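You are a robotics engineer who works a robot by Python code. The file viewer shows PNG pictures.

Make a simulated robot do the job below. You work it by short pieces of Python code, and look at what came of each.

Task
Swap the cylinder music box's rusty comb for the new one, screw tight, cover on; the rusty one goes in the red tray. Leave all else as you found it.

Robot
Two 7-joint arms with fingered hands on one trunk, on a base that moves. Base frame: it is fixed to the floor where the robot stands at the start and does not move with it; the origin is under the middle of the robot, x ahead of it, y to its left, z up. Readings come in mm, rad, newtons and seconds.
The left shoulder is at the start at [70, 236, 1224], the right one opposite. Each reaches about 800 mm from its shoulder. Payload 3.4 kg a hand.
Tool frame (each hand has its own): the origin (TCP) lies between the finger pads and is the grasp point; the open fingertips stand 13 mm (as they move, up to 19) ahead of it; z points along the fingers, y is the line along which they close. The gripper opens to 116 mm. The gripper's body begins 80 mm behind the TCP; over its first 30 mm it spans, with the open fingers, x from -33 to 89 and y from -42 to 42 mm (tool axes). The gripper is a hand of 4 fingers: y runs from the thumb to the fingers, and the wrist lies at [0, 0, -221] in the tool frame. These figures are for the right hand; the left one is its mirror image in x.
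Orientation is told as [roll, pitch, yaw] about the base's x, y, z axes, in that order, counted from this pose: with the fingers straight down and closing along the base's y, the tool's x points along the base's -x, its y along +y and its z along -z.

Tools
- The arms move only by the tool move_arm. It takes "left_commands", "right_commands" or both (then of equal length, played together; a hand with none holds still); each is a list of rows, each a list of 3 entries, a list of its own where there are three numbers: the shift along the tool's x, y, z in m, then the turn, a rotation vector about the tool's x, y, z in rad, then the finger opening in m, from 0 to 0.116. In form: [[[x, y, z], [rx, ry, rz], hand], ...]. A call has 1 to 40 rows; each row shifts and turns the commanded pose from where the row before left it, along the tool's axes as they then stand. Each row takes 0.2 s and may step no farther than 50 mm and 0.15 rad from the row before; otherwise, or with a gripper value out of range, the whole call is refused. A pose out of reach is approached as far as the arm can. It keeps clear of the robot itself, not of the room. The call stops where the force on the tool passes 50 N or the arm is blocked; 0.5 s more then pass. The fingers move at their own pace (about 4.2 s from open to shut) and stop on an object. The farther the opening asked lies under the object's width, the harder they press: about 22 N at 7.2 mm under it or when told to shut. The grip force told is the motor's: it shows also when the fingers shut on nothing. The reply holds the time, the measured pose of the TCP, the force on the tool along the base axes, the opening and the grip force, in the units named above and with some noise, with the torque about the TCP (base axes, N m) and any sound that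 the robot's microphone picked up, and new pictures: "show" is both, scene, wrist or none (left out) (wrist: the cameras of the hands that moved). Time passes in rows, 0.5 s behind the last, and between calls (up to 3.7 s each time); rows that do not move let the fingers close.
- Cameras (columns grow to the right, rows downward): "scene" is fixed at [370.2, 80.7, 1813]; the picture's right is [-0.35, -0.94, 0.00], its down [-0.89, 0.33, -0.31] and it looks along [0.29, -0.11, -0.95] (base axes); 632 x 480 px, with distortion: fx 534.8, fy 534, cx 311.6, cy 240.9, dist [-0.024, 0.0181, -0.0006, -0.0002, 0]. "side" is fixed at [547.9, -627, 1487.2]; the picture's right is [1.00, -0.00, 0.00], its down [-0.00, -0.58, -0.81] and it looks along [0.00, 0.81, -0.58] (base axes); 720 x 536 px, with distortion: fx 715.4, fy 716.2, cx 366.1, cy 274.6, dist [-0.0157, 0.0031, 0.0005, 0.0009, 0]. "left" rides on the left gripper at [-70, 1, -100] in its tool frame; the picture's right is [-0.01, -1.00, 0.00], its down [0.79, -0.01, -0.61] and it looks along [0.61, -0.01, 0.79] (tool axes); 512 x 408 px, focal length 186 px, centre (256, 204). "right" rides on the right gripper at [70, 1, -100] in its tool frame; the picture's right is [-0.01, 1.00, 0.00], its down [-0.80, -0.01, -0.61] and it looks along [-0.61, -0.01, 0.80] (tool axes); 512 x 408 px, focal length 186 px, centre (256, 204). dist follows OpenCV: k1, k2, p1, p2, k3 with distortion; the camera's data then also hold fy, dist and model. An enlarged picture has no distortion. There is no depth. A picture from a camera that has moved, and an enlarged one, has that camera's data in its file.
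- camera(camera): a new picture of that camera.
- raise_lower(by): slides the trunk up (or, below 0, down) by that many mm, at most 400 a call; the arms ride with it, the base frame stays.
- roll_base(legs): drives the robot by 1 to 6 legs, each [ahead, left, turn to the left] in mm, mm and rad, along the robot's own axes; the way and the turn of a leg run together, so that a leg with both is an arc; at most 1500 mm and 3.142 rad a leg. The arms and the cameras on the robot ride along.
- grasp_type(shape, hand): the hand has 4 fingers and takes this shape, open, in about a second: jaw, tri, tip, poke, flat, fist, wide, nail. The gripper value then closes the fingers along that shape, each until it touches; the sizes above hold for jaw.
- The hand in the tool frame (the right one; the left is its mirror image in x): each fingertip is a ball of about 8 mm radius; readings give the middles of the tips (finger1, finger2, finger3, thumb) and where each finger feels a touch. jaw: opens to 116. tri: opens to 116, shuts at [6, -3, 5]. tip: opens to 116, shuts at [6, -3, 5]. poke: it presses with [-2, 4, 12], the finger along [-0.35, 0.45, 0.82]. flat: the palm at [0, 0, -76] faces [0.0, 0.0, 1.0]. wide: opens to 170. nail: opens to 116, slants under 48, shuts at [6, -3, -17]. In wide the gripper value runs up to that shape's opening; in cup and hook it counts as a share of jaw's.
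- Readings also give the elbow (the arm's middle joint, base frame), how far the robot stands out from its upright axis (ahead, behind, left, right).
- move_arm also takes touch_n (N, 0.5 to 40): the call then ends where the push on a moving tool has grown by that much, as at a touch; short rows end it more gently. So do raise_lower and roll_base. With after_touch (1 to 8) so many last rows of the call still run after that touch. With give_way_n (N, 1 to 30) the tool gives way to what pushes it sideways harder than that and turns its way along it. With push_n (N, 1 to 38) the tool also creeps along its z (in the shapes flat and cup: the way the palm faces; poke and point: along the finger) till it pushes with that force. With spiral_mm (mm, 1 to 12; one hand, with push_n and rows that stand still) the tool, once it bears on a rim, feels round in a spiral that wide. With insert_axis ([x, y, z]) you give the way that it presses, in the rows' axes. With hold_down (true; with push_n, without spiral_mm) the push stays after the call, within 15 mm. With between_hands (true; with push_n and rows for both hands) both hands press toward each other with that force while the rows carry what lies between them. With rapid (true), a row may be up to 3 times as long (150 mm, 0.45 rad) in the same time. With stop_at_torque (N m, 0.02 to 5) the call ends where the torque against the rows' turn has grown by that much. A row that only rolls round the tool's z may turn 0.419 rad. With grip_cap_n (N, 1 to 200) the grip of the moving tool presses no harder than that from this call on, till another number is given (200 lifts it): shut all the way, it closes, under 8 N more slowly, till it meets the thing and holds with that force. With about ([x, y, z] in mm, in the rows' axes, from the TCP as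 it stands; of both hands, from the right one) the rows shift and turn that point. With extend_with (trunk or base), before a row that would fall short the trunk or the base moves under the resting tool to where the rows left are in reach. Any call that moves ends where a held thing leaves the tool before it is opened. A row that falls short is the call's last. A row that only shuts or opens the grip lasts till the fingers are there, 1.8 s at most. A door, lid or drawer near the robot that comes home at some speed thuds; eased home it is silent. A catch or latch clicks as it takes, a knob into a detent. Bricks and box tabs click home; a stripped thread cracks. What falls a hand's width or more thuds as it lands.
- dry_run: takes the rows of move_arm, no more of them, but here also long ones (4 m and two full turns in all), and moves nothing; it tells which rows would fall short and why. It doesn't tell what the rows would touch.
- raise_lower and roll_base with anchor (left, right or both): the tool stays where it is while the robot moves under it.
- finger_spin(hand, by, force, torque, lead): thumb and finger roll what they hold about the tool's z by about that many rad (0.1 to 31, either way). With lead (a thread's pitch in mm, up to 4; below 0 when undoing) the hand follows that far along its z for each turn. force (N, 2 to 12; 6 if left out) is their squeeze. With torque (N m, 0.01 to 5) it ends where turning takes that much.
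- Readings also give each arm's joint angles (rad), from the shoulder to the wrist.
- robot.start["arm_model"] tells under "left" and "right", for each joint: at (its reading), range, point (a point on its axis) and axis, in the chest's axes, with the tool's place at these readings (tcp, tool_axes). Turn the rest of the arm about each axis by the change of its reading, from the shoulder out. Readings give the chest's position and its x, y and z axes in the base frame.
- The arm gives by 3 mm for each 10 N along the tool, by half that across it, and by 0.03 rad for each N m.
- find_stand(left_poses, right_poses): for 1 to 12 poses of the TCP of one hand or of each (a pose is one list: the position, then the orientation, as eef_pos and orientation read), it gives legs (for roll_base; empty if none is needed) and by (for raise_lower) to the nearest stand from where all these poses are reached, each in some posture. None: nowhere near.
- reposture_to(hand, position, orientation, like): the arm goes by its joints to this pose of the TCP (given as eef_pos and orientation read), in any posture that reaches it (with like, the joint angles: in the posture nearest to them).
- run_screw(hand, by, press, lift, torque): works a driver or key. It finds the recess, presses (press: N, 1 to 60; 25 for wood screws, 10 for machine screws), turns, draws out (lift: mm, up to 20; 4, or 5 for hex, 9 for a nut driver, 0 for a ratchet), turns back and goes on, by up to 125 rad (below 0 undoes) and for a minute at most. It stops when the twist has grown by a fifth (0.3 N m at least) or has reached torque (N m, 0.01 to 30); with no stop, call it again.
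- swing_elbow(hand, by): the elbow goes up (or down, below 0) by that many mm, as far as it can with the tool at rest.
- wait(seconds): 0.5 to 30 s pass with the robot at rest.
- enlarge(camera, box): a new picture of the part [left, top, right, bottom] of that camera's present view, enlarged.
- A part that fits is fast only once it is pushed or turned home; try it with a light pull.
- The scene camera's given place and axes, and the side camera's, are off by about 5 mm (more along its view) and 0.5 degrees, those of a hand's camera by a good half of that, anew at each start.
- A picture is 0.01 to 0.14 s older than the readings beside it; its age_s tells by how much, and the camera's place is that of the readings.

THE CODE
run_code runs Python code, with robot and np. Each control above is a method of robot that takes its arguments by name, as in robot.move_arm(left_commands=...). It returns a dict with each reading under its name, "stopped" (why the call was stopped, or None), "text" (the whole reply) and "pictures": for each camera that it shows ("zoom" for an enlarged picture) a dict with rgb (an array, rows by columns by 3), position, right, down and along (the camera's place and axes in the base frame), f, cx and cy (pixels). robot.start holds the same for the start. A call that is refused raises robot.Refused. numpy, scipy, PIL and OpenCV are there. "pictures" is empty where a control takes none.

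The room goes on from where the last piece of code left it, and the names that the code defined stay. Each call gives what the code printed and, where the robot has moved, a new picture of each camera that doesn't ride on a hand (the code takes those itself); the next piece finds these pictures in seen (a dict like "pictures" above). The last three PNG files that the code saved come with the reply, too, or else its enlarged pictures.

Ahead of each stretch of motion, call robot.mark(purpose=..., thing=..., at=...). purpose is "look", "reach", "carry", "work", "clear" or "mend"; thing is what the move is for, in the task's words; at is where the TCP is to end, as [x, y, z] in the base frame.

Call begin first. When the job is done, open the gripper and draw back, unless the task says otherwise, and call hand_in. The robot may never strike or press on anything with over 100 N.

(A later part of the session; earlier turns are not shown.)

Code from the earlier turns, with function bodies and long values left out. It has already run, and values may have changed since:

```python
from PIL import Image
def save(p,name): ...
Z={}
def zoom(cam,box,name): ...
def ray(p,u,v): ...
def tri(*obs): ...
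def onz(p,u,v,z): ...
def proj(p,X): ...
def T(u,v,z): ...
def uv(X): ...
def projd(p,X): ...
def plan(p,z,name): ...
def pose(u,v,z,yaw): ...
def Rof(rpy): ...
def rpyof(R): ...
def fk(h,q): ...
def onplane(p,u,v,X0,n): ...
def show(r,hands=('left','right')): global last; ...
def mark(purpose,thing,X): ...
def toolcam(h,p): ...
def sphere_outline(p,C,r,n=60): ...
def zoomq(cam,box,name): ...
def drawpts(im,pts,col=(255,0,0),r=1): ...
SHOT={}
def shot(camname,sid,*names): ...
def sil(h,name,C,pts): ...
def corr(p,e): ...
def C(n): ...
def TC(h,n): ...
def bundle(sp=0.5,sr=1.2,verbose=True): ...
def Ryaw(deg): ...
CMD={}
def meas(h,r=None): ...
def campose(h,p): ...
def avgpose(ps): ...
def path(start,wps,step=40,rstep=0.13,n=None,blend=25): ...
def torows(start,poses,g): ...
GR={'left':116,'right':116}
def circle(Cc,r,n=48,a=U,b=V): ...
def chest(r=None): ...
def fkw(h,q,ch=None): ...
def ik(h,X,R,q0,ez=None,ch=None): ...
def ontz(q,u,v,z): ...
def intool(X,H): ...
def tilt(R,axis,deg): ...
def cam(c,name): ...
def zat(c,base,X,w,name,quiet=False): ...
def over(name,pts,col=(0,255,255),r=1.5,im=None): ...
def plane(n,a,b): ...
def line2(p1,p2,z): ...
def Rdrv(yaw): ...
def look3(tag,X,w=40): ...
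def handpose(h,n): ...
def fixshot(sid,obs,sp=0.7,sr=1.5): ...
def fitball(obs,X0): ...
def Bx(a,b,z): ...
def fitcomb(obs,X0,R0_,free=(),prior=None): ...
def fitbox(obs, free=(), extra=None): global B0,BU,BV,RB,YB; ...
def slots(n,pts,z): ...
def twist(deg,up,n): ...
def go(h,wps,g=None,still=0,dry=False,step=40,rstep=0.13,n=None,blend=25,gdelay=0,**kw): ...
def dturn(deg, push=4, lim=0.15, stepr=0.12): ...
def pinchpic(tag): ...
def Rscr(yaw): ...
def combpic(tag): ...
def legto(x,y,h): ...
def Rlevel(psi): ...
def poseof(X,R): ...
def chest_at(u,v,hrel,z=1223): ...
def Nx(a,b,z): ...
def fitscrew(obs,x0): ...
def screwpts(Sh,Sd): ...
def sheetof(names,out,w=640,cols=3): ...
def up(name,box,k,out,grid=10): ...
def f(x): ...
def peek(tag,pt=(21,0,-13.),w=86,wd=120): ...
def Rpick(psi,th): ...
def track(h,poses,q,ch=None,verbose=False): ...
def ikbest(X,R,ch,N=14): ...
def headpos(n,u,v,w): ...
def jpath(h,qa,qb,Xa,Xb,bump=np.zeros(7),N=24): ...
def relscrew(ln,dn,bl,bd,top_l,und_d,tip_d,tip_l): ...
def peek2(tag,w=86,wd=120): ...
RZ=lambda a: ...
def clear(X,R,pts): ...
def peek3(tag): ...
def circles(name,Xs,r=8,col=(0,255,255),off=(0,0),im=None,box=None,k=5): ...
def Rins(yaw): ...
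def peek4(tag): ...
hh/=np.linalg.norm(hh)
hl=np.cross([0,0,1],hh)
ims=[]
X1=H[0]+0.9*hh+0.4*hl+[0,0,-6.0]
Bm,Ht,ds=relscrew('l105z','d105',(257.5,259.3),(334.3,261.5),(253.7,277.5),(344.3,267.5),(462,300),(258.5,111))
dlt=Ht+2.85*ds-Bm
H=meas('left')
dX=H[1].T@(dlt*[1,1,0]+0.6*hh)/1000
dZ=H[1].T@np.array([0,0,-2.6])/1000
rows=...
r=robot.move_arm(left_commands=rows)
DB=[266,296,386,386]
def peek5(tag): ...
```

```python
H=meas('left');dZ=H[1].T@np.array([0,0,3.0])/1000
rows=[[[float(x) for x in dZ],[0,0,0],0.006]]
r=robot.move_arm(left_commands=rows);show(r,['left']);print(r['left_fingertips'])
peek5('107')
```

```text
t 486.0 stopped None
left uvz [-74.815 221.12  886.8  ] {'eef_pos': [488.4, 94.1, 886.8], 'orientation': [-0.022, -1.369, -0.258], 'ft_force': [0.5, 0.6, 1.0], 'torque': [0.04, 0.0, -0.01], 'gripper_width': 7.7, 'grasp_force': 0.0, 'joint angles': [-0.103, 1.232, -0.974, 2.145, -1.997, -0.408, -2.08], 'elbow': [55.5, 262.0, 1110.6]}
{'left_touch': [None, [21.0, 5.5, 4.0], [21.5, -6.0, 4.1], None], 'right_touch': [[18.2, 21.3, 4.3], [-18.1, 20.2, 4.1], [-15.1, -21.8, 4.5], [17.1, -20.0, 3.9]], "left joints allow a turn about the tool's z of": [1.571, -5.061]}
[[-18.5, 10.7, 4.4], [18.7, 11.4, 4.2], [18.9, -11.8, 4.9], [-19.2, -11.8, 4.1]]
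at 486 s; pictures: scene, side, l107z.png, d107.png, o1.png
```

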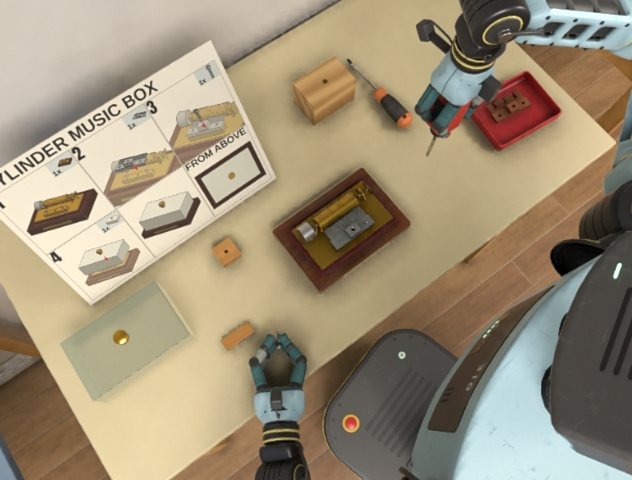

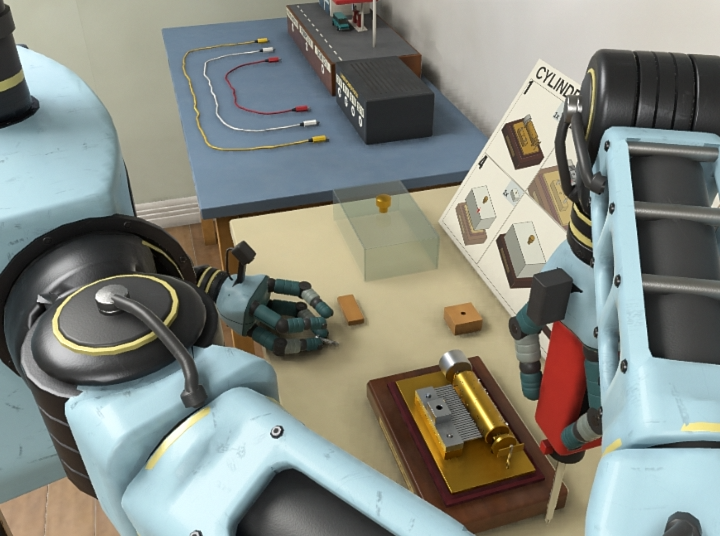

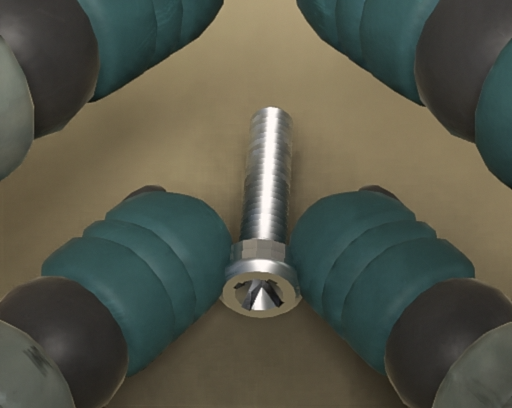

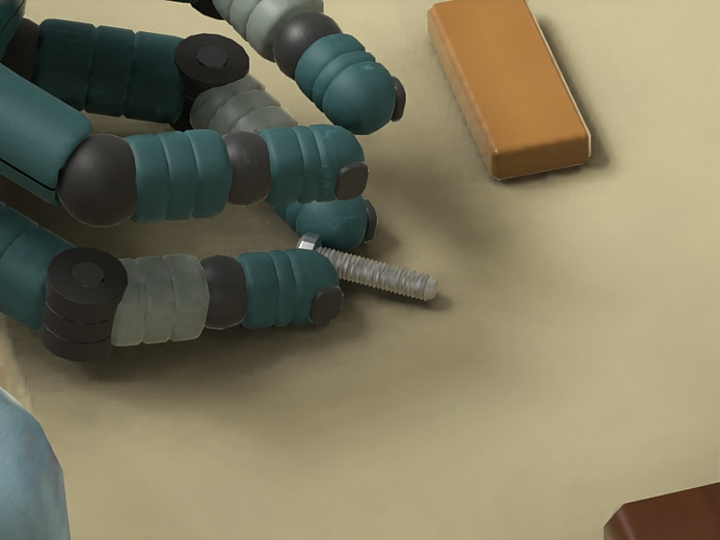

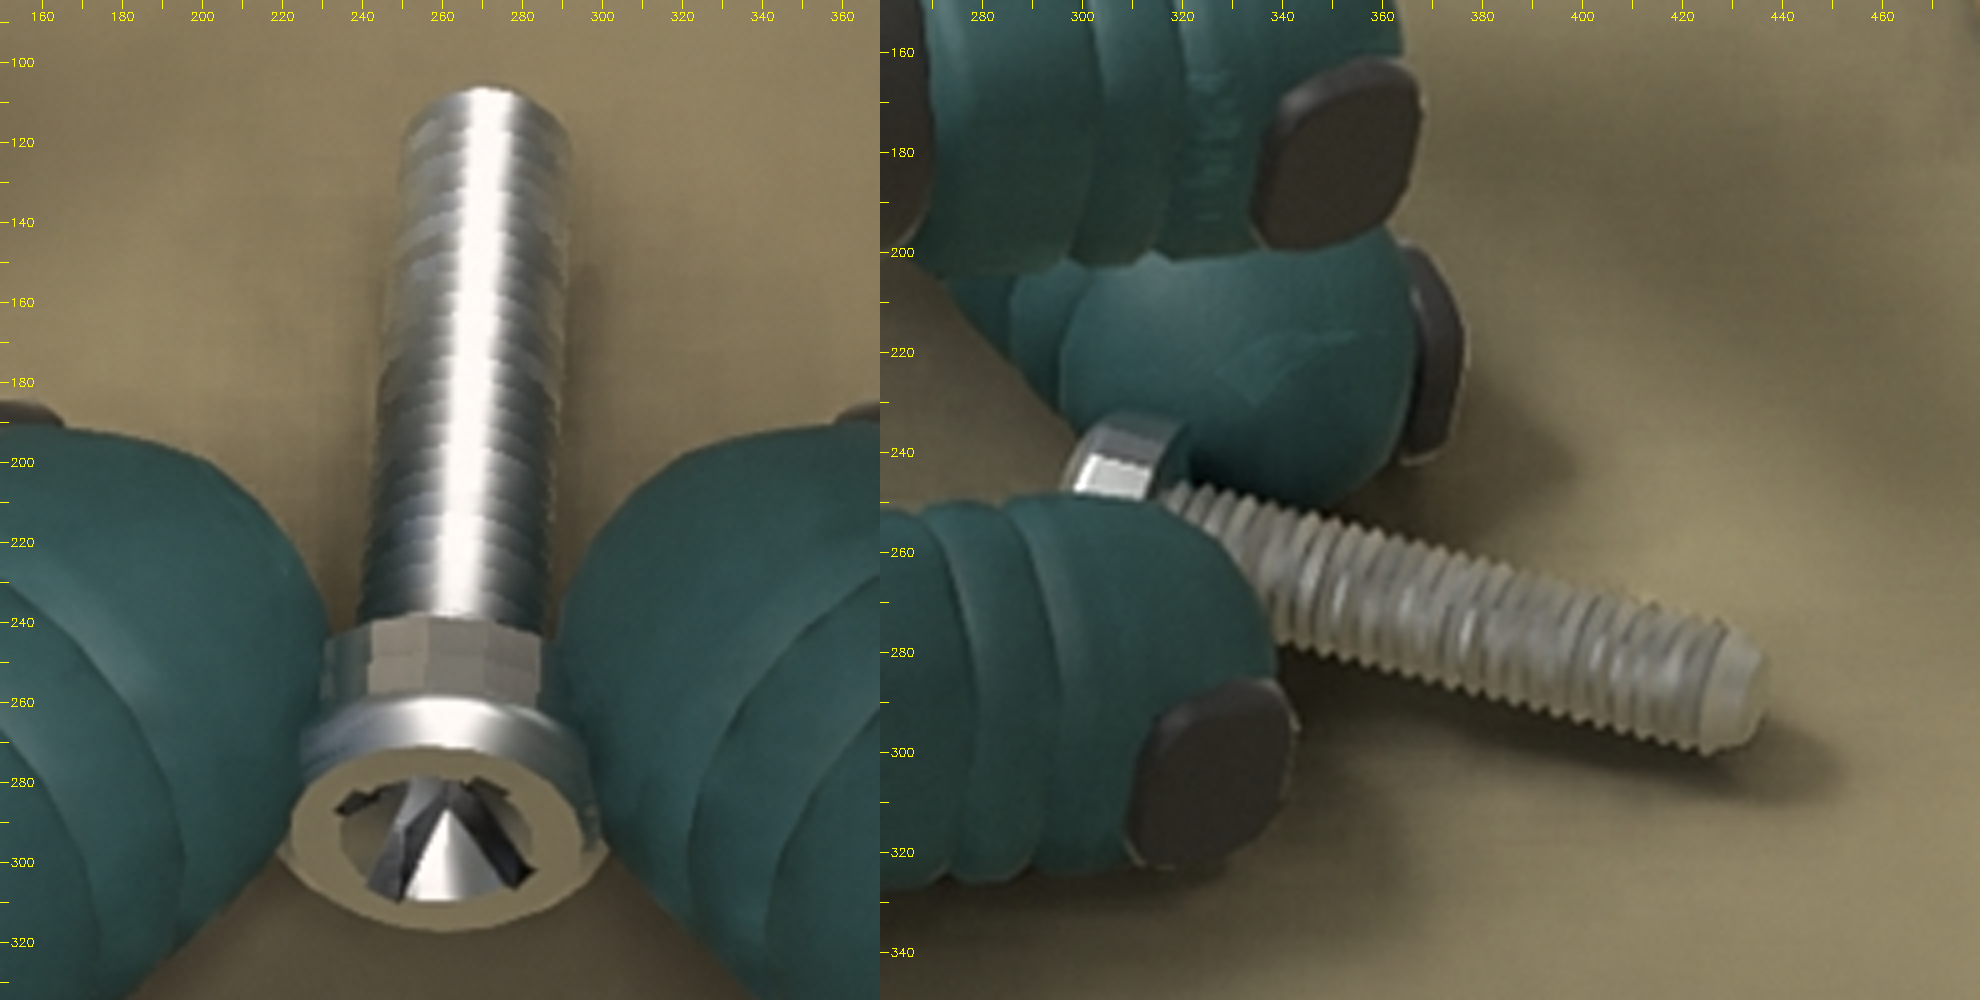

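```python
r=robot.wait(seconds=1.0);show(r,['left']);print(r['left_fingertips'])
peek5('108')
```

```text
t 487.1 stopped None
left uvz [-75.254 221.038 886.7  ] {'eef_pos': [488.0, 93.9, 886.7], 'orientation': [-0.022, -1.369, -0.258], 'ft_force': [0.0, 0.2, 2.7], 'torque': [0.03, -0.03, -0.01], 'gripper_width': 6.5, 'grasp_force': 0.0, 'joint angles': [-0.105, 1.232, -0.974, 2.145, -1.997, -0.408, -2.082], 'elbow': [55.5, 262.0, 1110.6]}
{'left_mean force': [0.32, 0.75, 1.88], 'left_touch': [None, [21.6, 5.7, 6.0], [20.4, -6.0, 5.7], None], 'right_mean force': [0.08, 0.03, -3.28], 'right_touch': [[17.8, 22.1, 3.4], [-18.0, 20.3, 3.4], [-15.0, -21.6, 3.7], [18.5, -20.1, 3.5]]}
[[-18.5, 10.7, 4.4], [19.0, 11.5, 4.9], [19.7, -11.5, 4.8], [-19.2, -11.8, 4.1]]
at 487 s; pictures: scene, side, l108z.png, d108.png, o1.png
```

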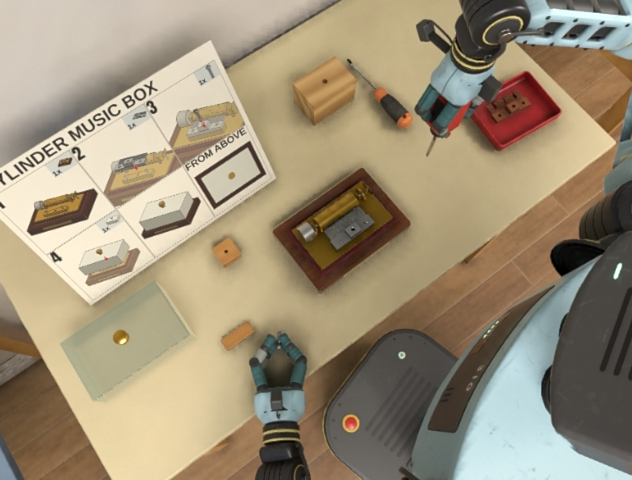

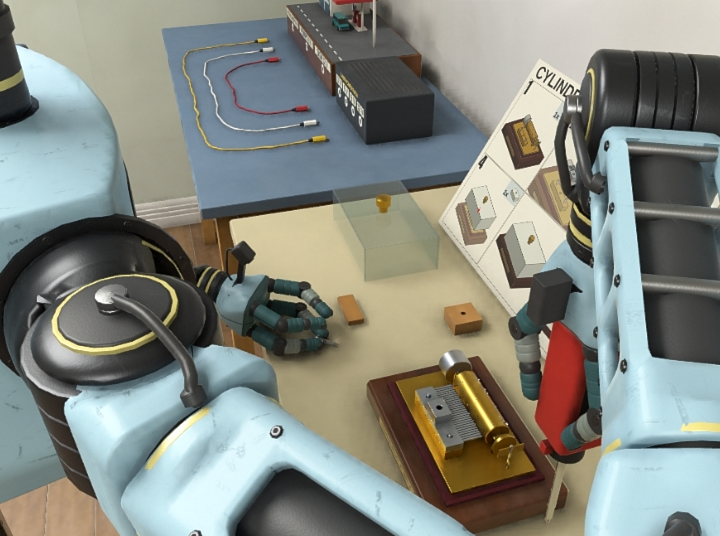

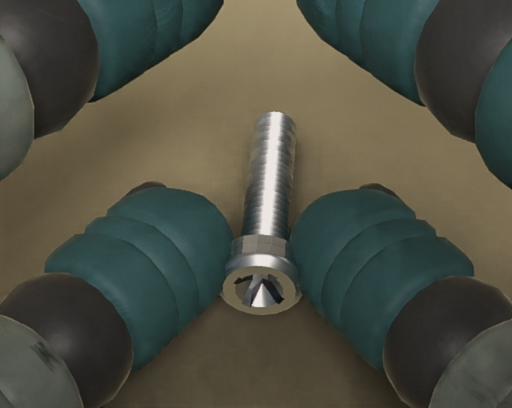

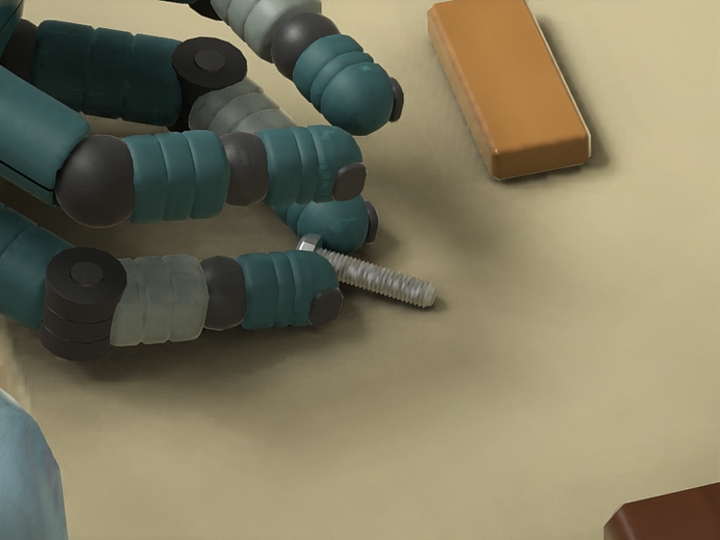

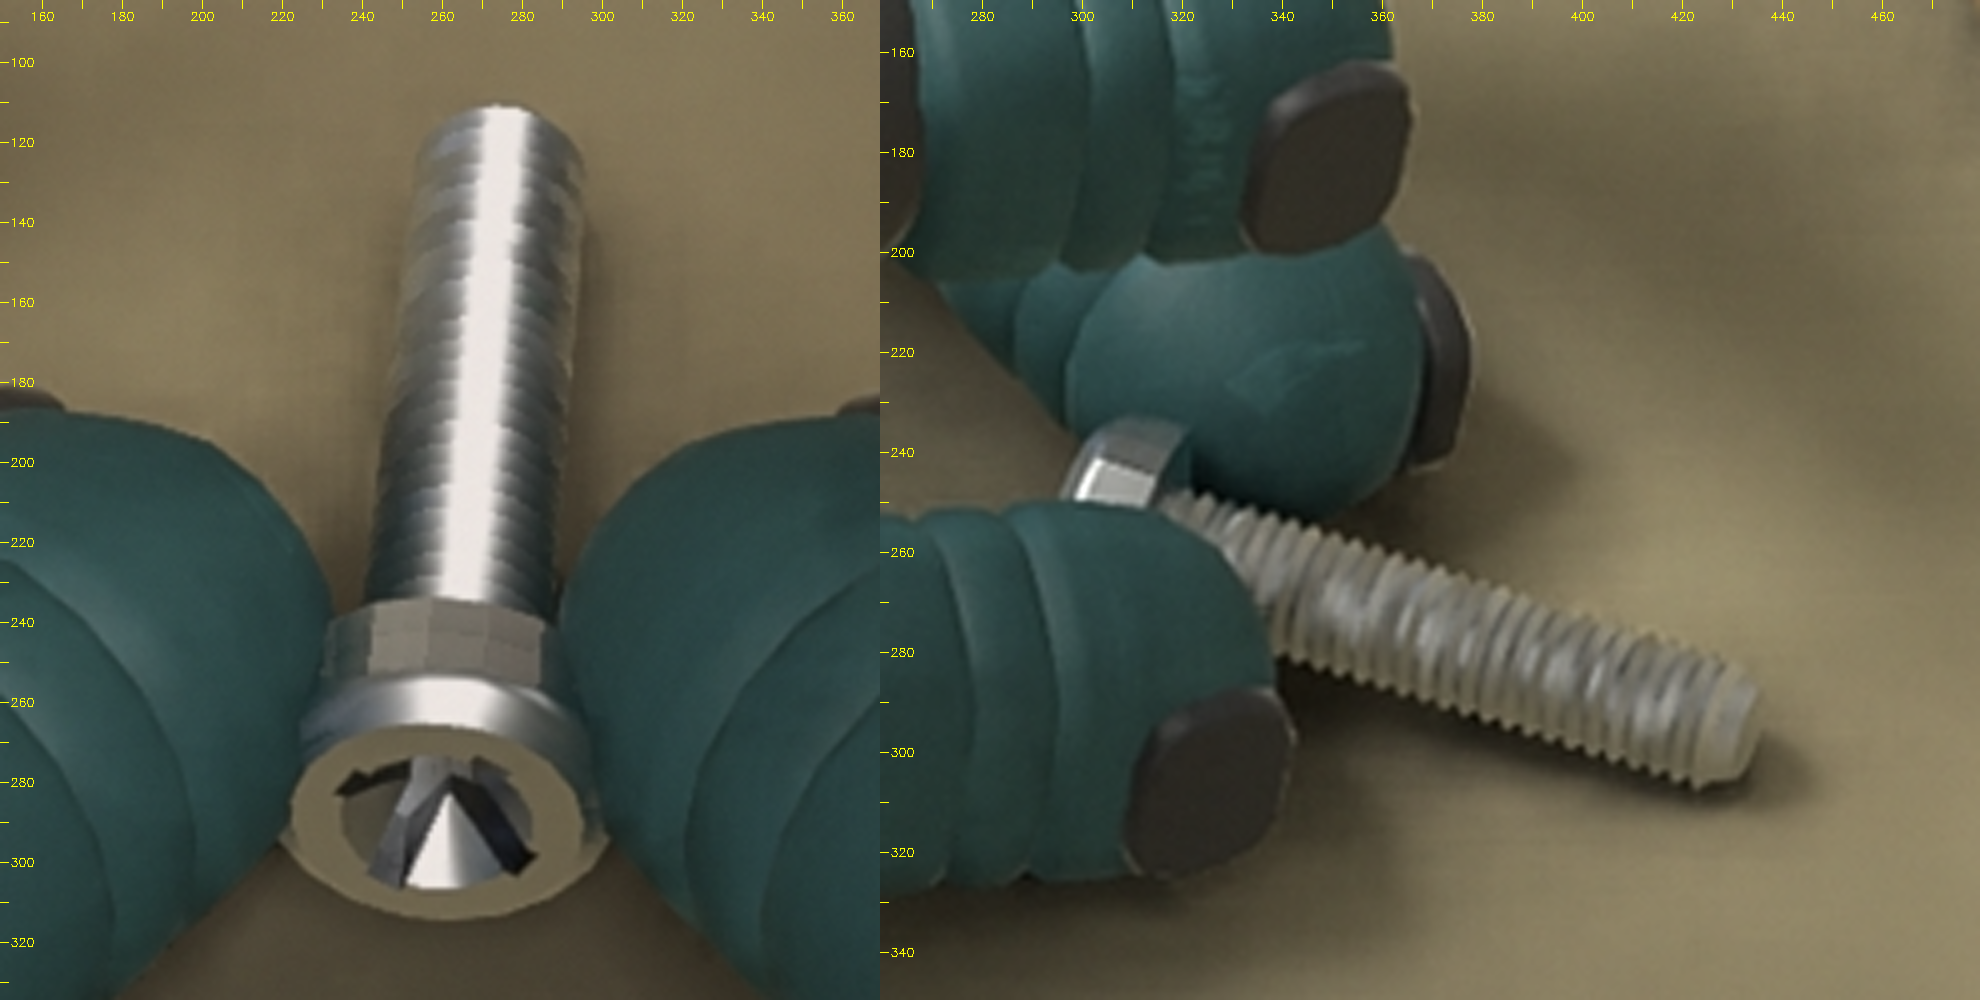

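```python
H=meas('left');dZ=H[1].T@np.array([0,0,3.0])/1000
rows=[[[float(x) for x in dZ],[0,0,0],0.006]]
r=robot.move_arm(left_commands=rows);show(r,['left']);print(r['left_fingertips'])
peek5('109')
```

```text
t 487.9 stopped None
left uvz [-74.689 221.916 887.   ] {'eef_pos': [488.3, 94.9, 887.0], 'orientation': [-0.026, -1.369, -0.253], 'ft_force': [0.1, 0.3, -0.5], 'torque': [0.04, 0.03, 0.01], 'gripper_width': 7.1, 'grasp_force': 0.0, 'joint angles': [-0.106, 1.237, -0.97, 2.152, -1.99, -0.408, -2.087], 'elbow': [53.7, 258.4, 1112.7]}
{'left_touch': [None, [22.8, 2.4, 1.0], [21.3, -3.4, 1.6], None], 'right_touch': [[18.6, 22.5, 4.2], [-18.1, 20.2, 3.7], [-15.1, -21.8, 3.8], [17.7, -19.9, 3.4]], "left joints allow a turn about the tool's z of": [1.571, -5.236]}
[[-18.5, 10.7, 4.4], [18.5, 7.2, 3.0], [19.5, -8.1, 3.2], [-19.2, -11.8, 4.1]]
at 489 s; pictures: scene, side, l109z.png, d109.png, o1.png
```

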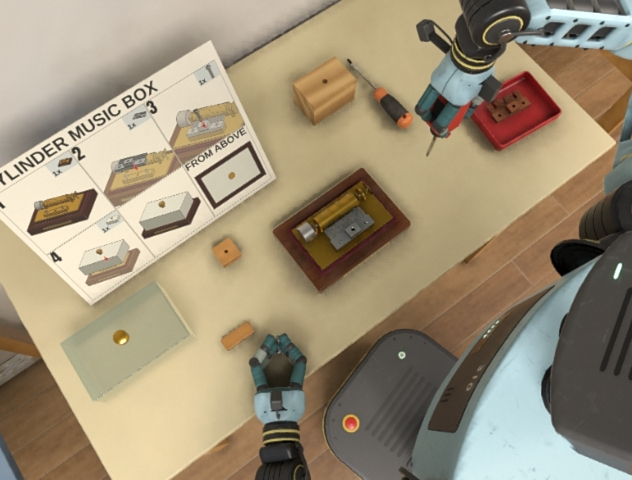

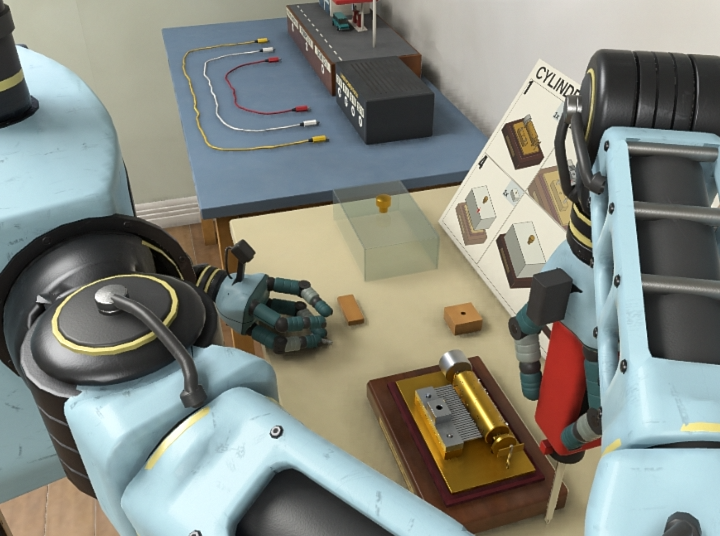

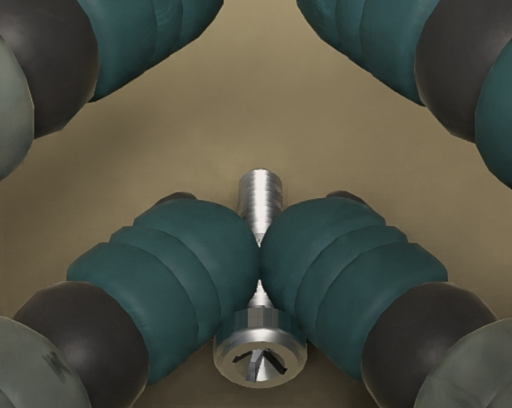

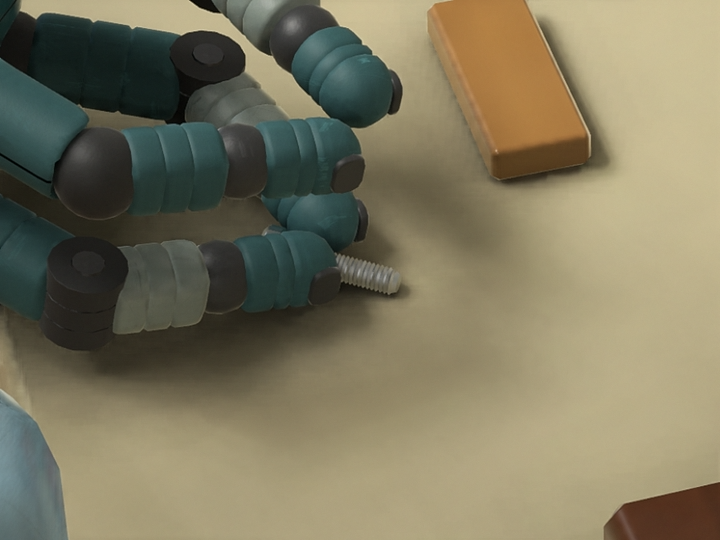

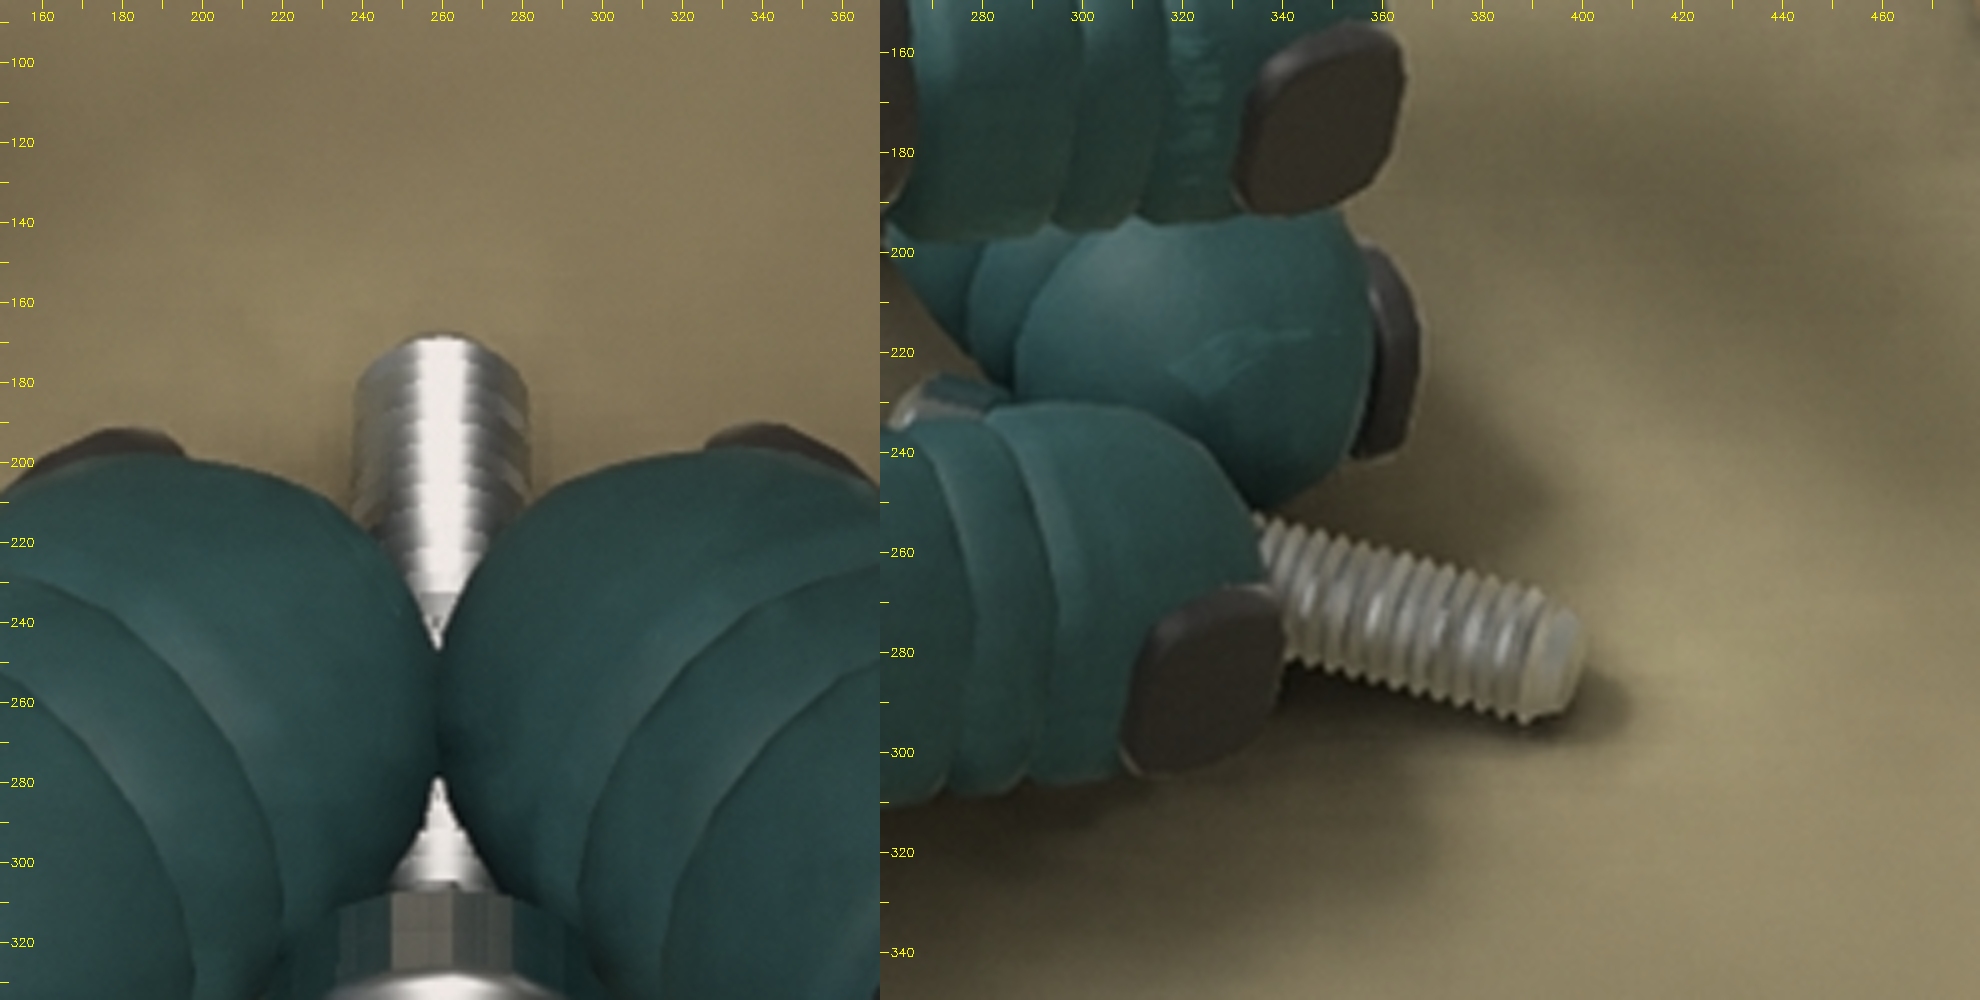

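```python
St=onz(C('d109'),397,281,862.3);St0=onz(C('d106'),439,290,862.3);print(uv(St),uv(St0),(St-St0)@hh,(St-St0)@hl)
H=meas('left');CMD['left']=H
X1=H[0]+((St-St0)@hh-0.8)*hh+[0,0,-1.0]
rows=[[[0,0,0],[0,0,0],0.016]]+torows(H,path(H,[(X1,H[1])],n=4),16)+[[[0,0,0],[0,0,0],0.016]]*2
r=robot.move_arm(left_commands=rows);GR['left']=16;show(r,['left'])
peek5('110')
up('d110',(220,150,450,350),5,'o2.png',10)
```

```text
[-58.293 210.666 862.3  ] [-50.141 205.121 862.3  ] -9.851270950131163 0.3978197163981073
t 490.4 stopped None
left uvz [-85.143 226.807 887.   ] {'eef_pos': [476.9, 96.7, 887.0], 'orientation': [-0.026, -1.369, -0.253], 'ft_force': [0.2, 0.0, -0.3], 'torque': [-0.04, -0.01, -0.01], 'gripper_width': 16.3, 'grasp_force': 0.1, 'joint angles': [-0.12, 1.274, -0.984, 2.157, -2.016, -0.449, -2.059], 'elbow': [51.1, 262.7, 1121.6]}
{'left_mean force': [-0.06, -0.04, 0.29], 'right_mean force': [0.17, 0.19, -3.54], 'right_touch': [[17.7, 22.1, 4.0], [-18.3, 19.1, 3.9], [-15.1, -21.6, 3.6], [19.0, -19.4, 4.6]], "left joints allow a turn about the tool's z of": [1.571, -5.061]}
at 490 s; pictures: scene, side, d110.png, o1.png, o2.png
```

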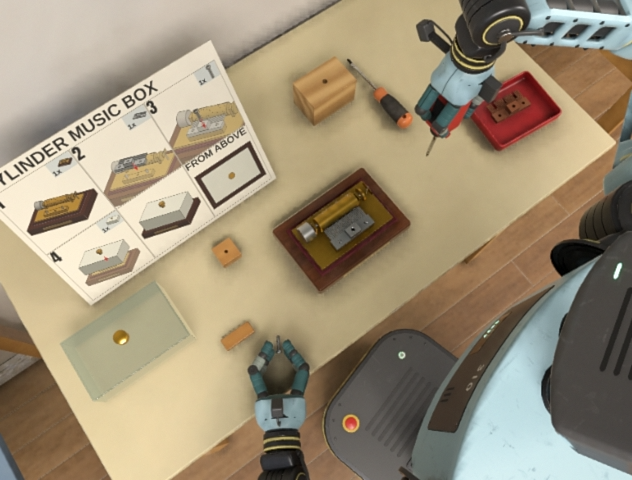

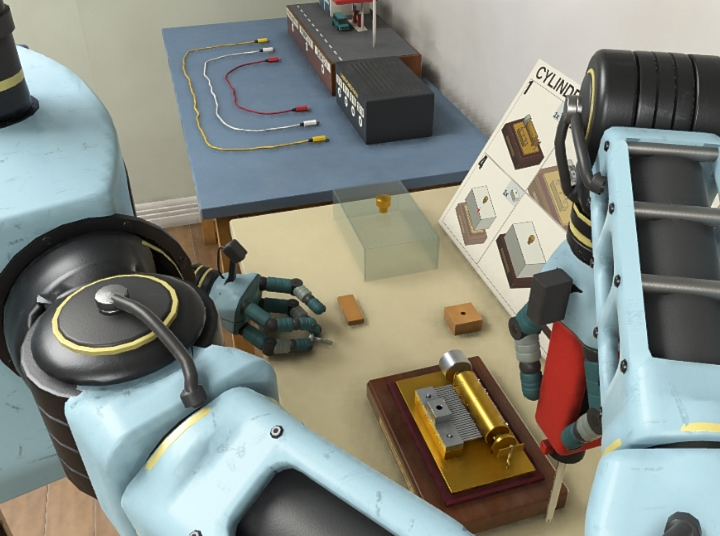

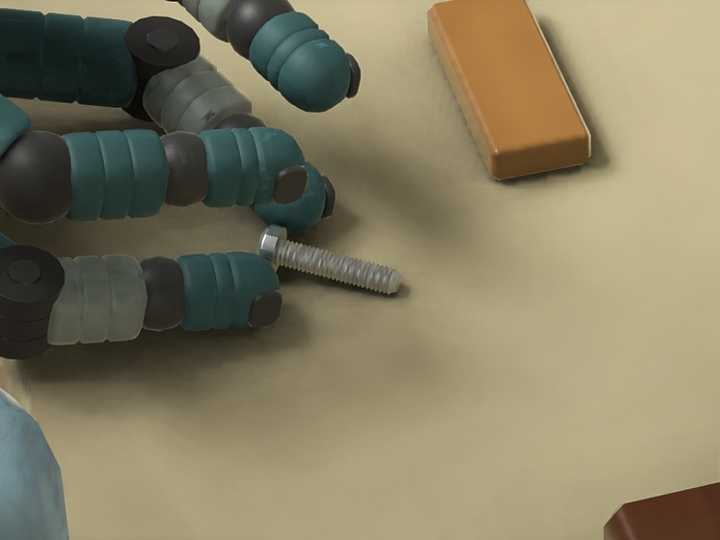

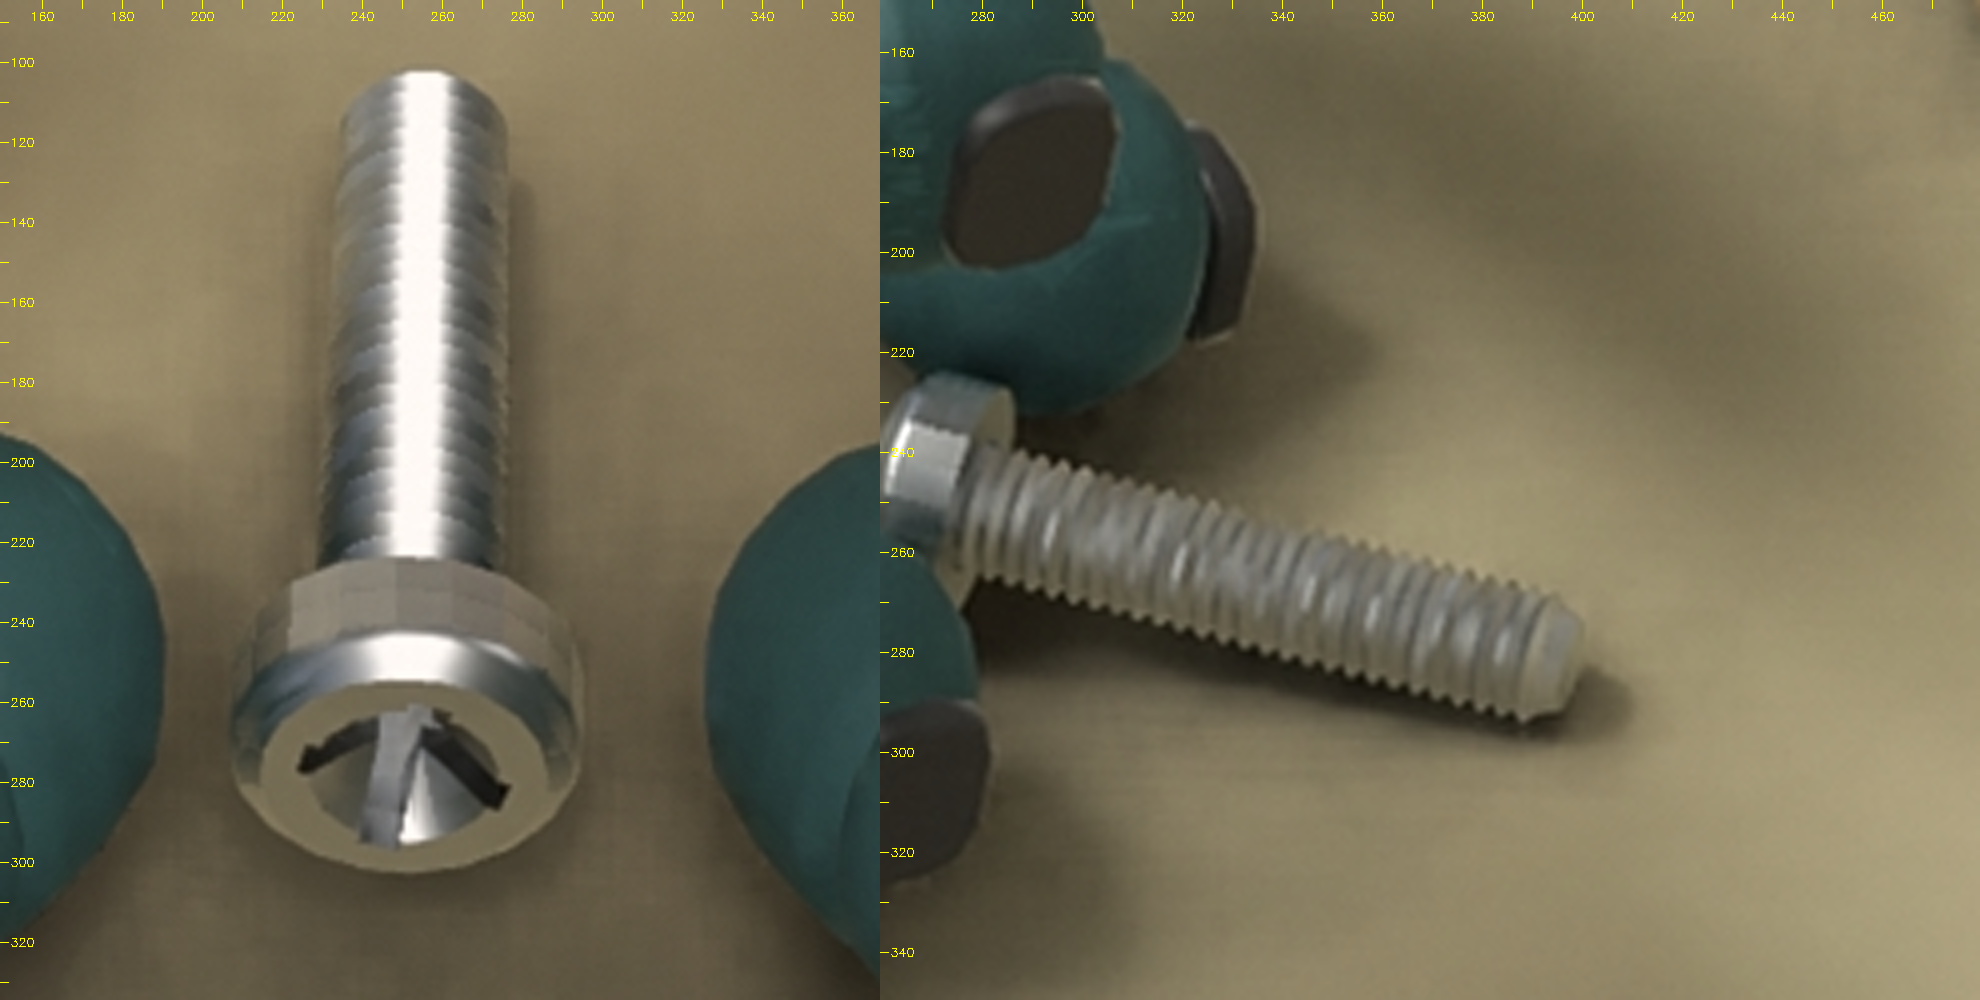

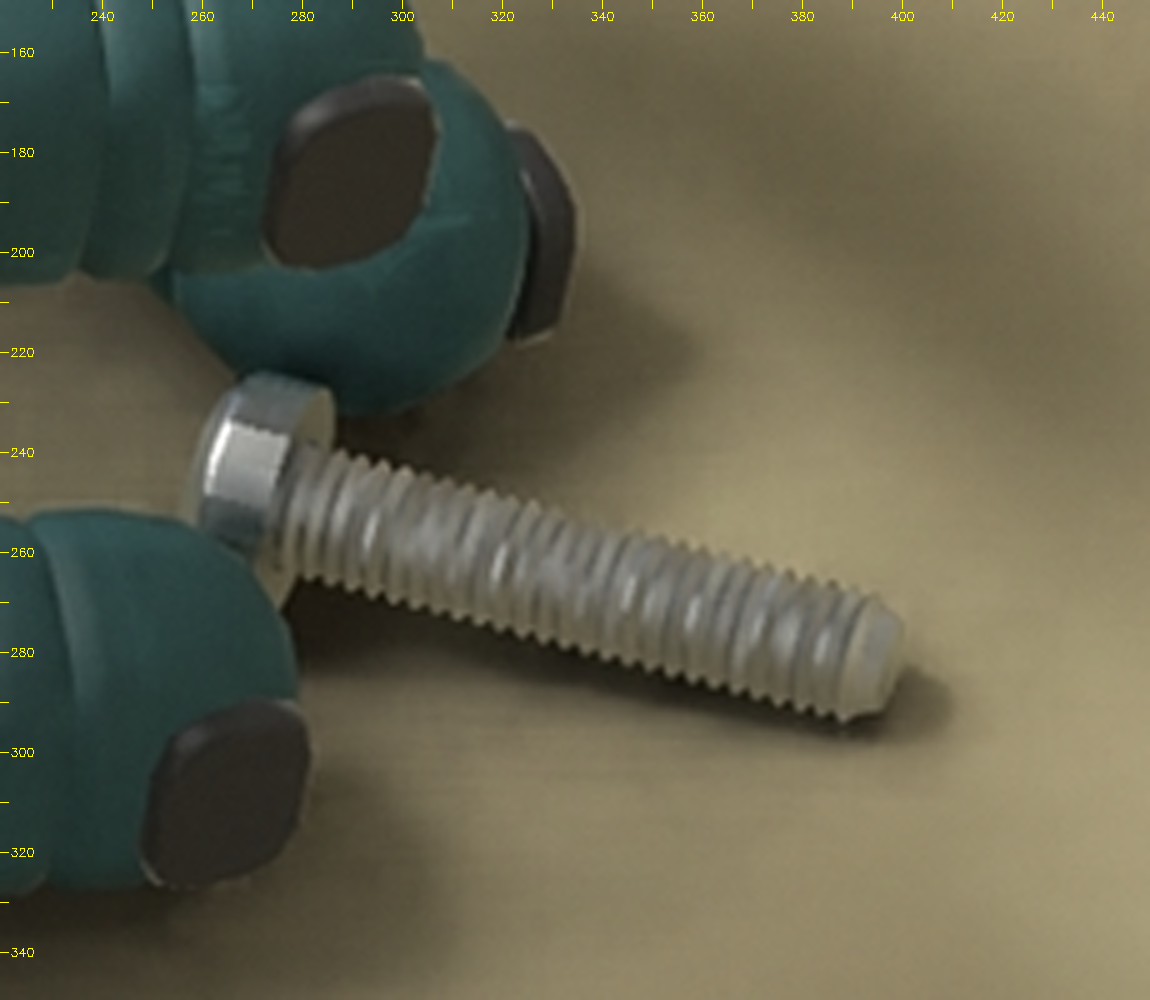

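```python
Bm,Ht,ds=relscrew('l110z','d110',(258,258.5),(267,242.5),(250.3,278.5),(279.3,249),(397,281),(255.5,112))
dlt=Ht+2.85*ds-Bm;print(dlt@hh,dlt@hl,dlt[2])
H=meas('left')
fl=lambda v:[float(x) for x in v]
dX=H[1].T@(dlt*[1,1,0]+0.2*hh)/1000;dZ=H[1].T@np.array([0,0,-1.0])/1000
Z3=[0,0,0]
rows=[[fl(dX),Z3,0.016],[Z3,Z3,0.016]]+[[Z3,Z3,0.008]]*3+[[fl(dZ),Z3,0.008]]*2+[[Z3,Z3,0.008]]*2
r=robot.move_arm(left_commands=rows,grip_cap_n=4);GR['left']=8;show(r,['left']);print(r['left_fingertips'])
DB=[258,294,378,384]
peek5('111')
```

```text
balls [19.043 -0.288  4.49 ] [-83.417 226.445 867.167] [0.7, 0.7]
[ 0.025  0.031  0.    -0.033  0.056 -0.057 -0.095  0.111 -0.058 -0.068]
head top rel. balls (tool axes) [ 1.881  0.901 -1.523] dir [-0.092 -0.001  0.996] len 31.93383603829509 uv [-84.532 228.19  865.625]
0.9635011643104798 0.8840106127311486 -1.8557337252598245
t 497.3 stopped None
left uvz [-83.505 227.791 886.2  ] {'eef_pos': [478.2, 98.1, 886.2], 'orientation': [-0.02, -1.368, -0.259], 'ft_force': [0.1, 1.2, 3.1], 'torque': [0.0, -0.02, -0.01], 'gripper_width': 12.3, 'grasp_force': 4.3, 'joint angles': [-0.115, 1.267, -0.984, 2.15, -2.019, -0.443, -2.054], 'elbow': [55.1, 265.3, 1116.6]}
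{'left_mean force': [-0.63, 0.13, 2.1], 'left_touch': [None, [19.8, 4.6, 5.4], [20.1, -6.9, 4.7], None], 'right_mean force': [-0.17, -0.01, -3.54], 'right_touch': [[17.9, 21.6, 3.8], [-18.4, 18.9, 4.5], [-14.7, -21.5, 4.0], [19.1, -20.1, 4.7]], "left joints allow a turn about the tool's z of": [1.571, -5.061]}
[[-18.5, 7.8, 1.7], [19.5, 11.0, 4.5], [18.9, -11.4, 3.1], [-18.8, -11.1, 3.2]]
at 497 s; pictures: scene, side, l111z.png, d111.png, o1.png
```

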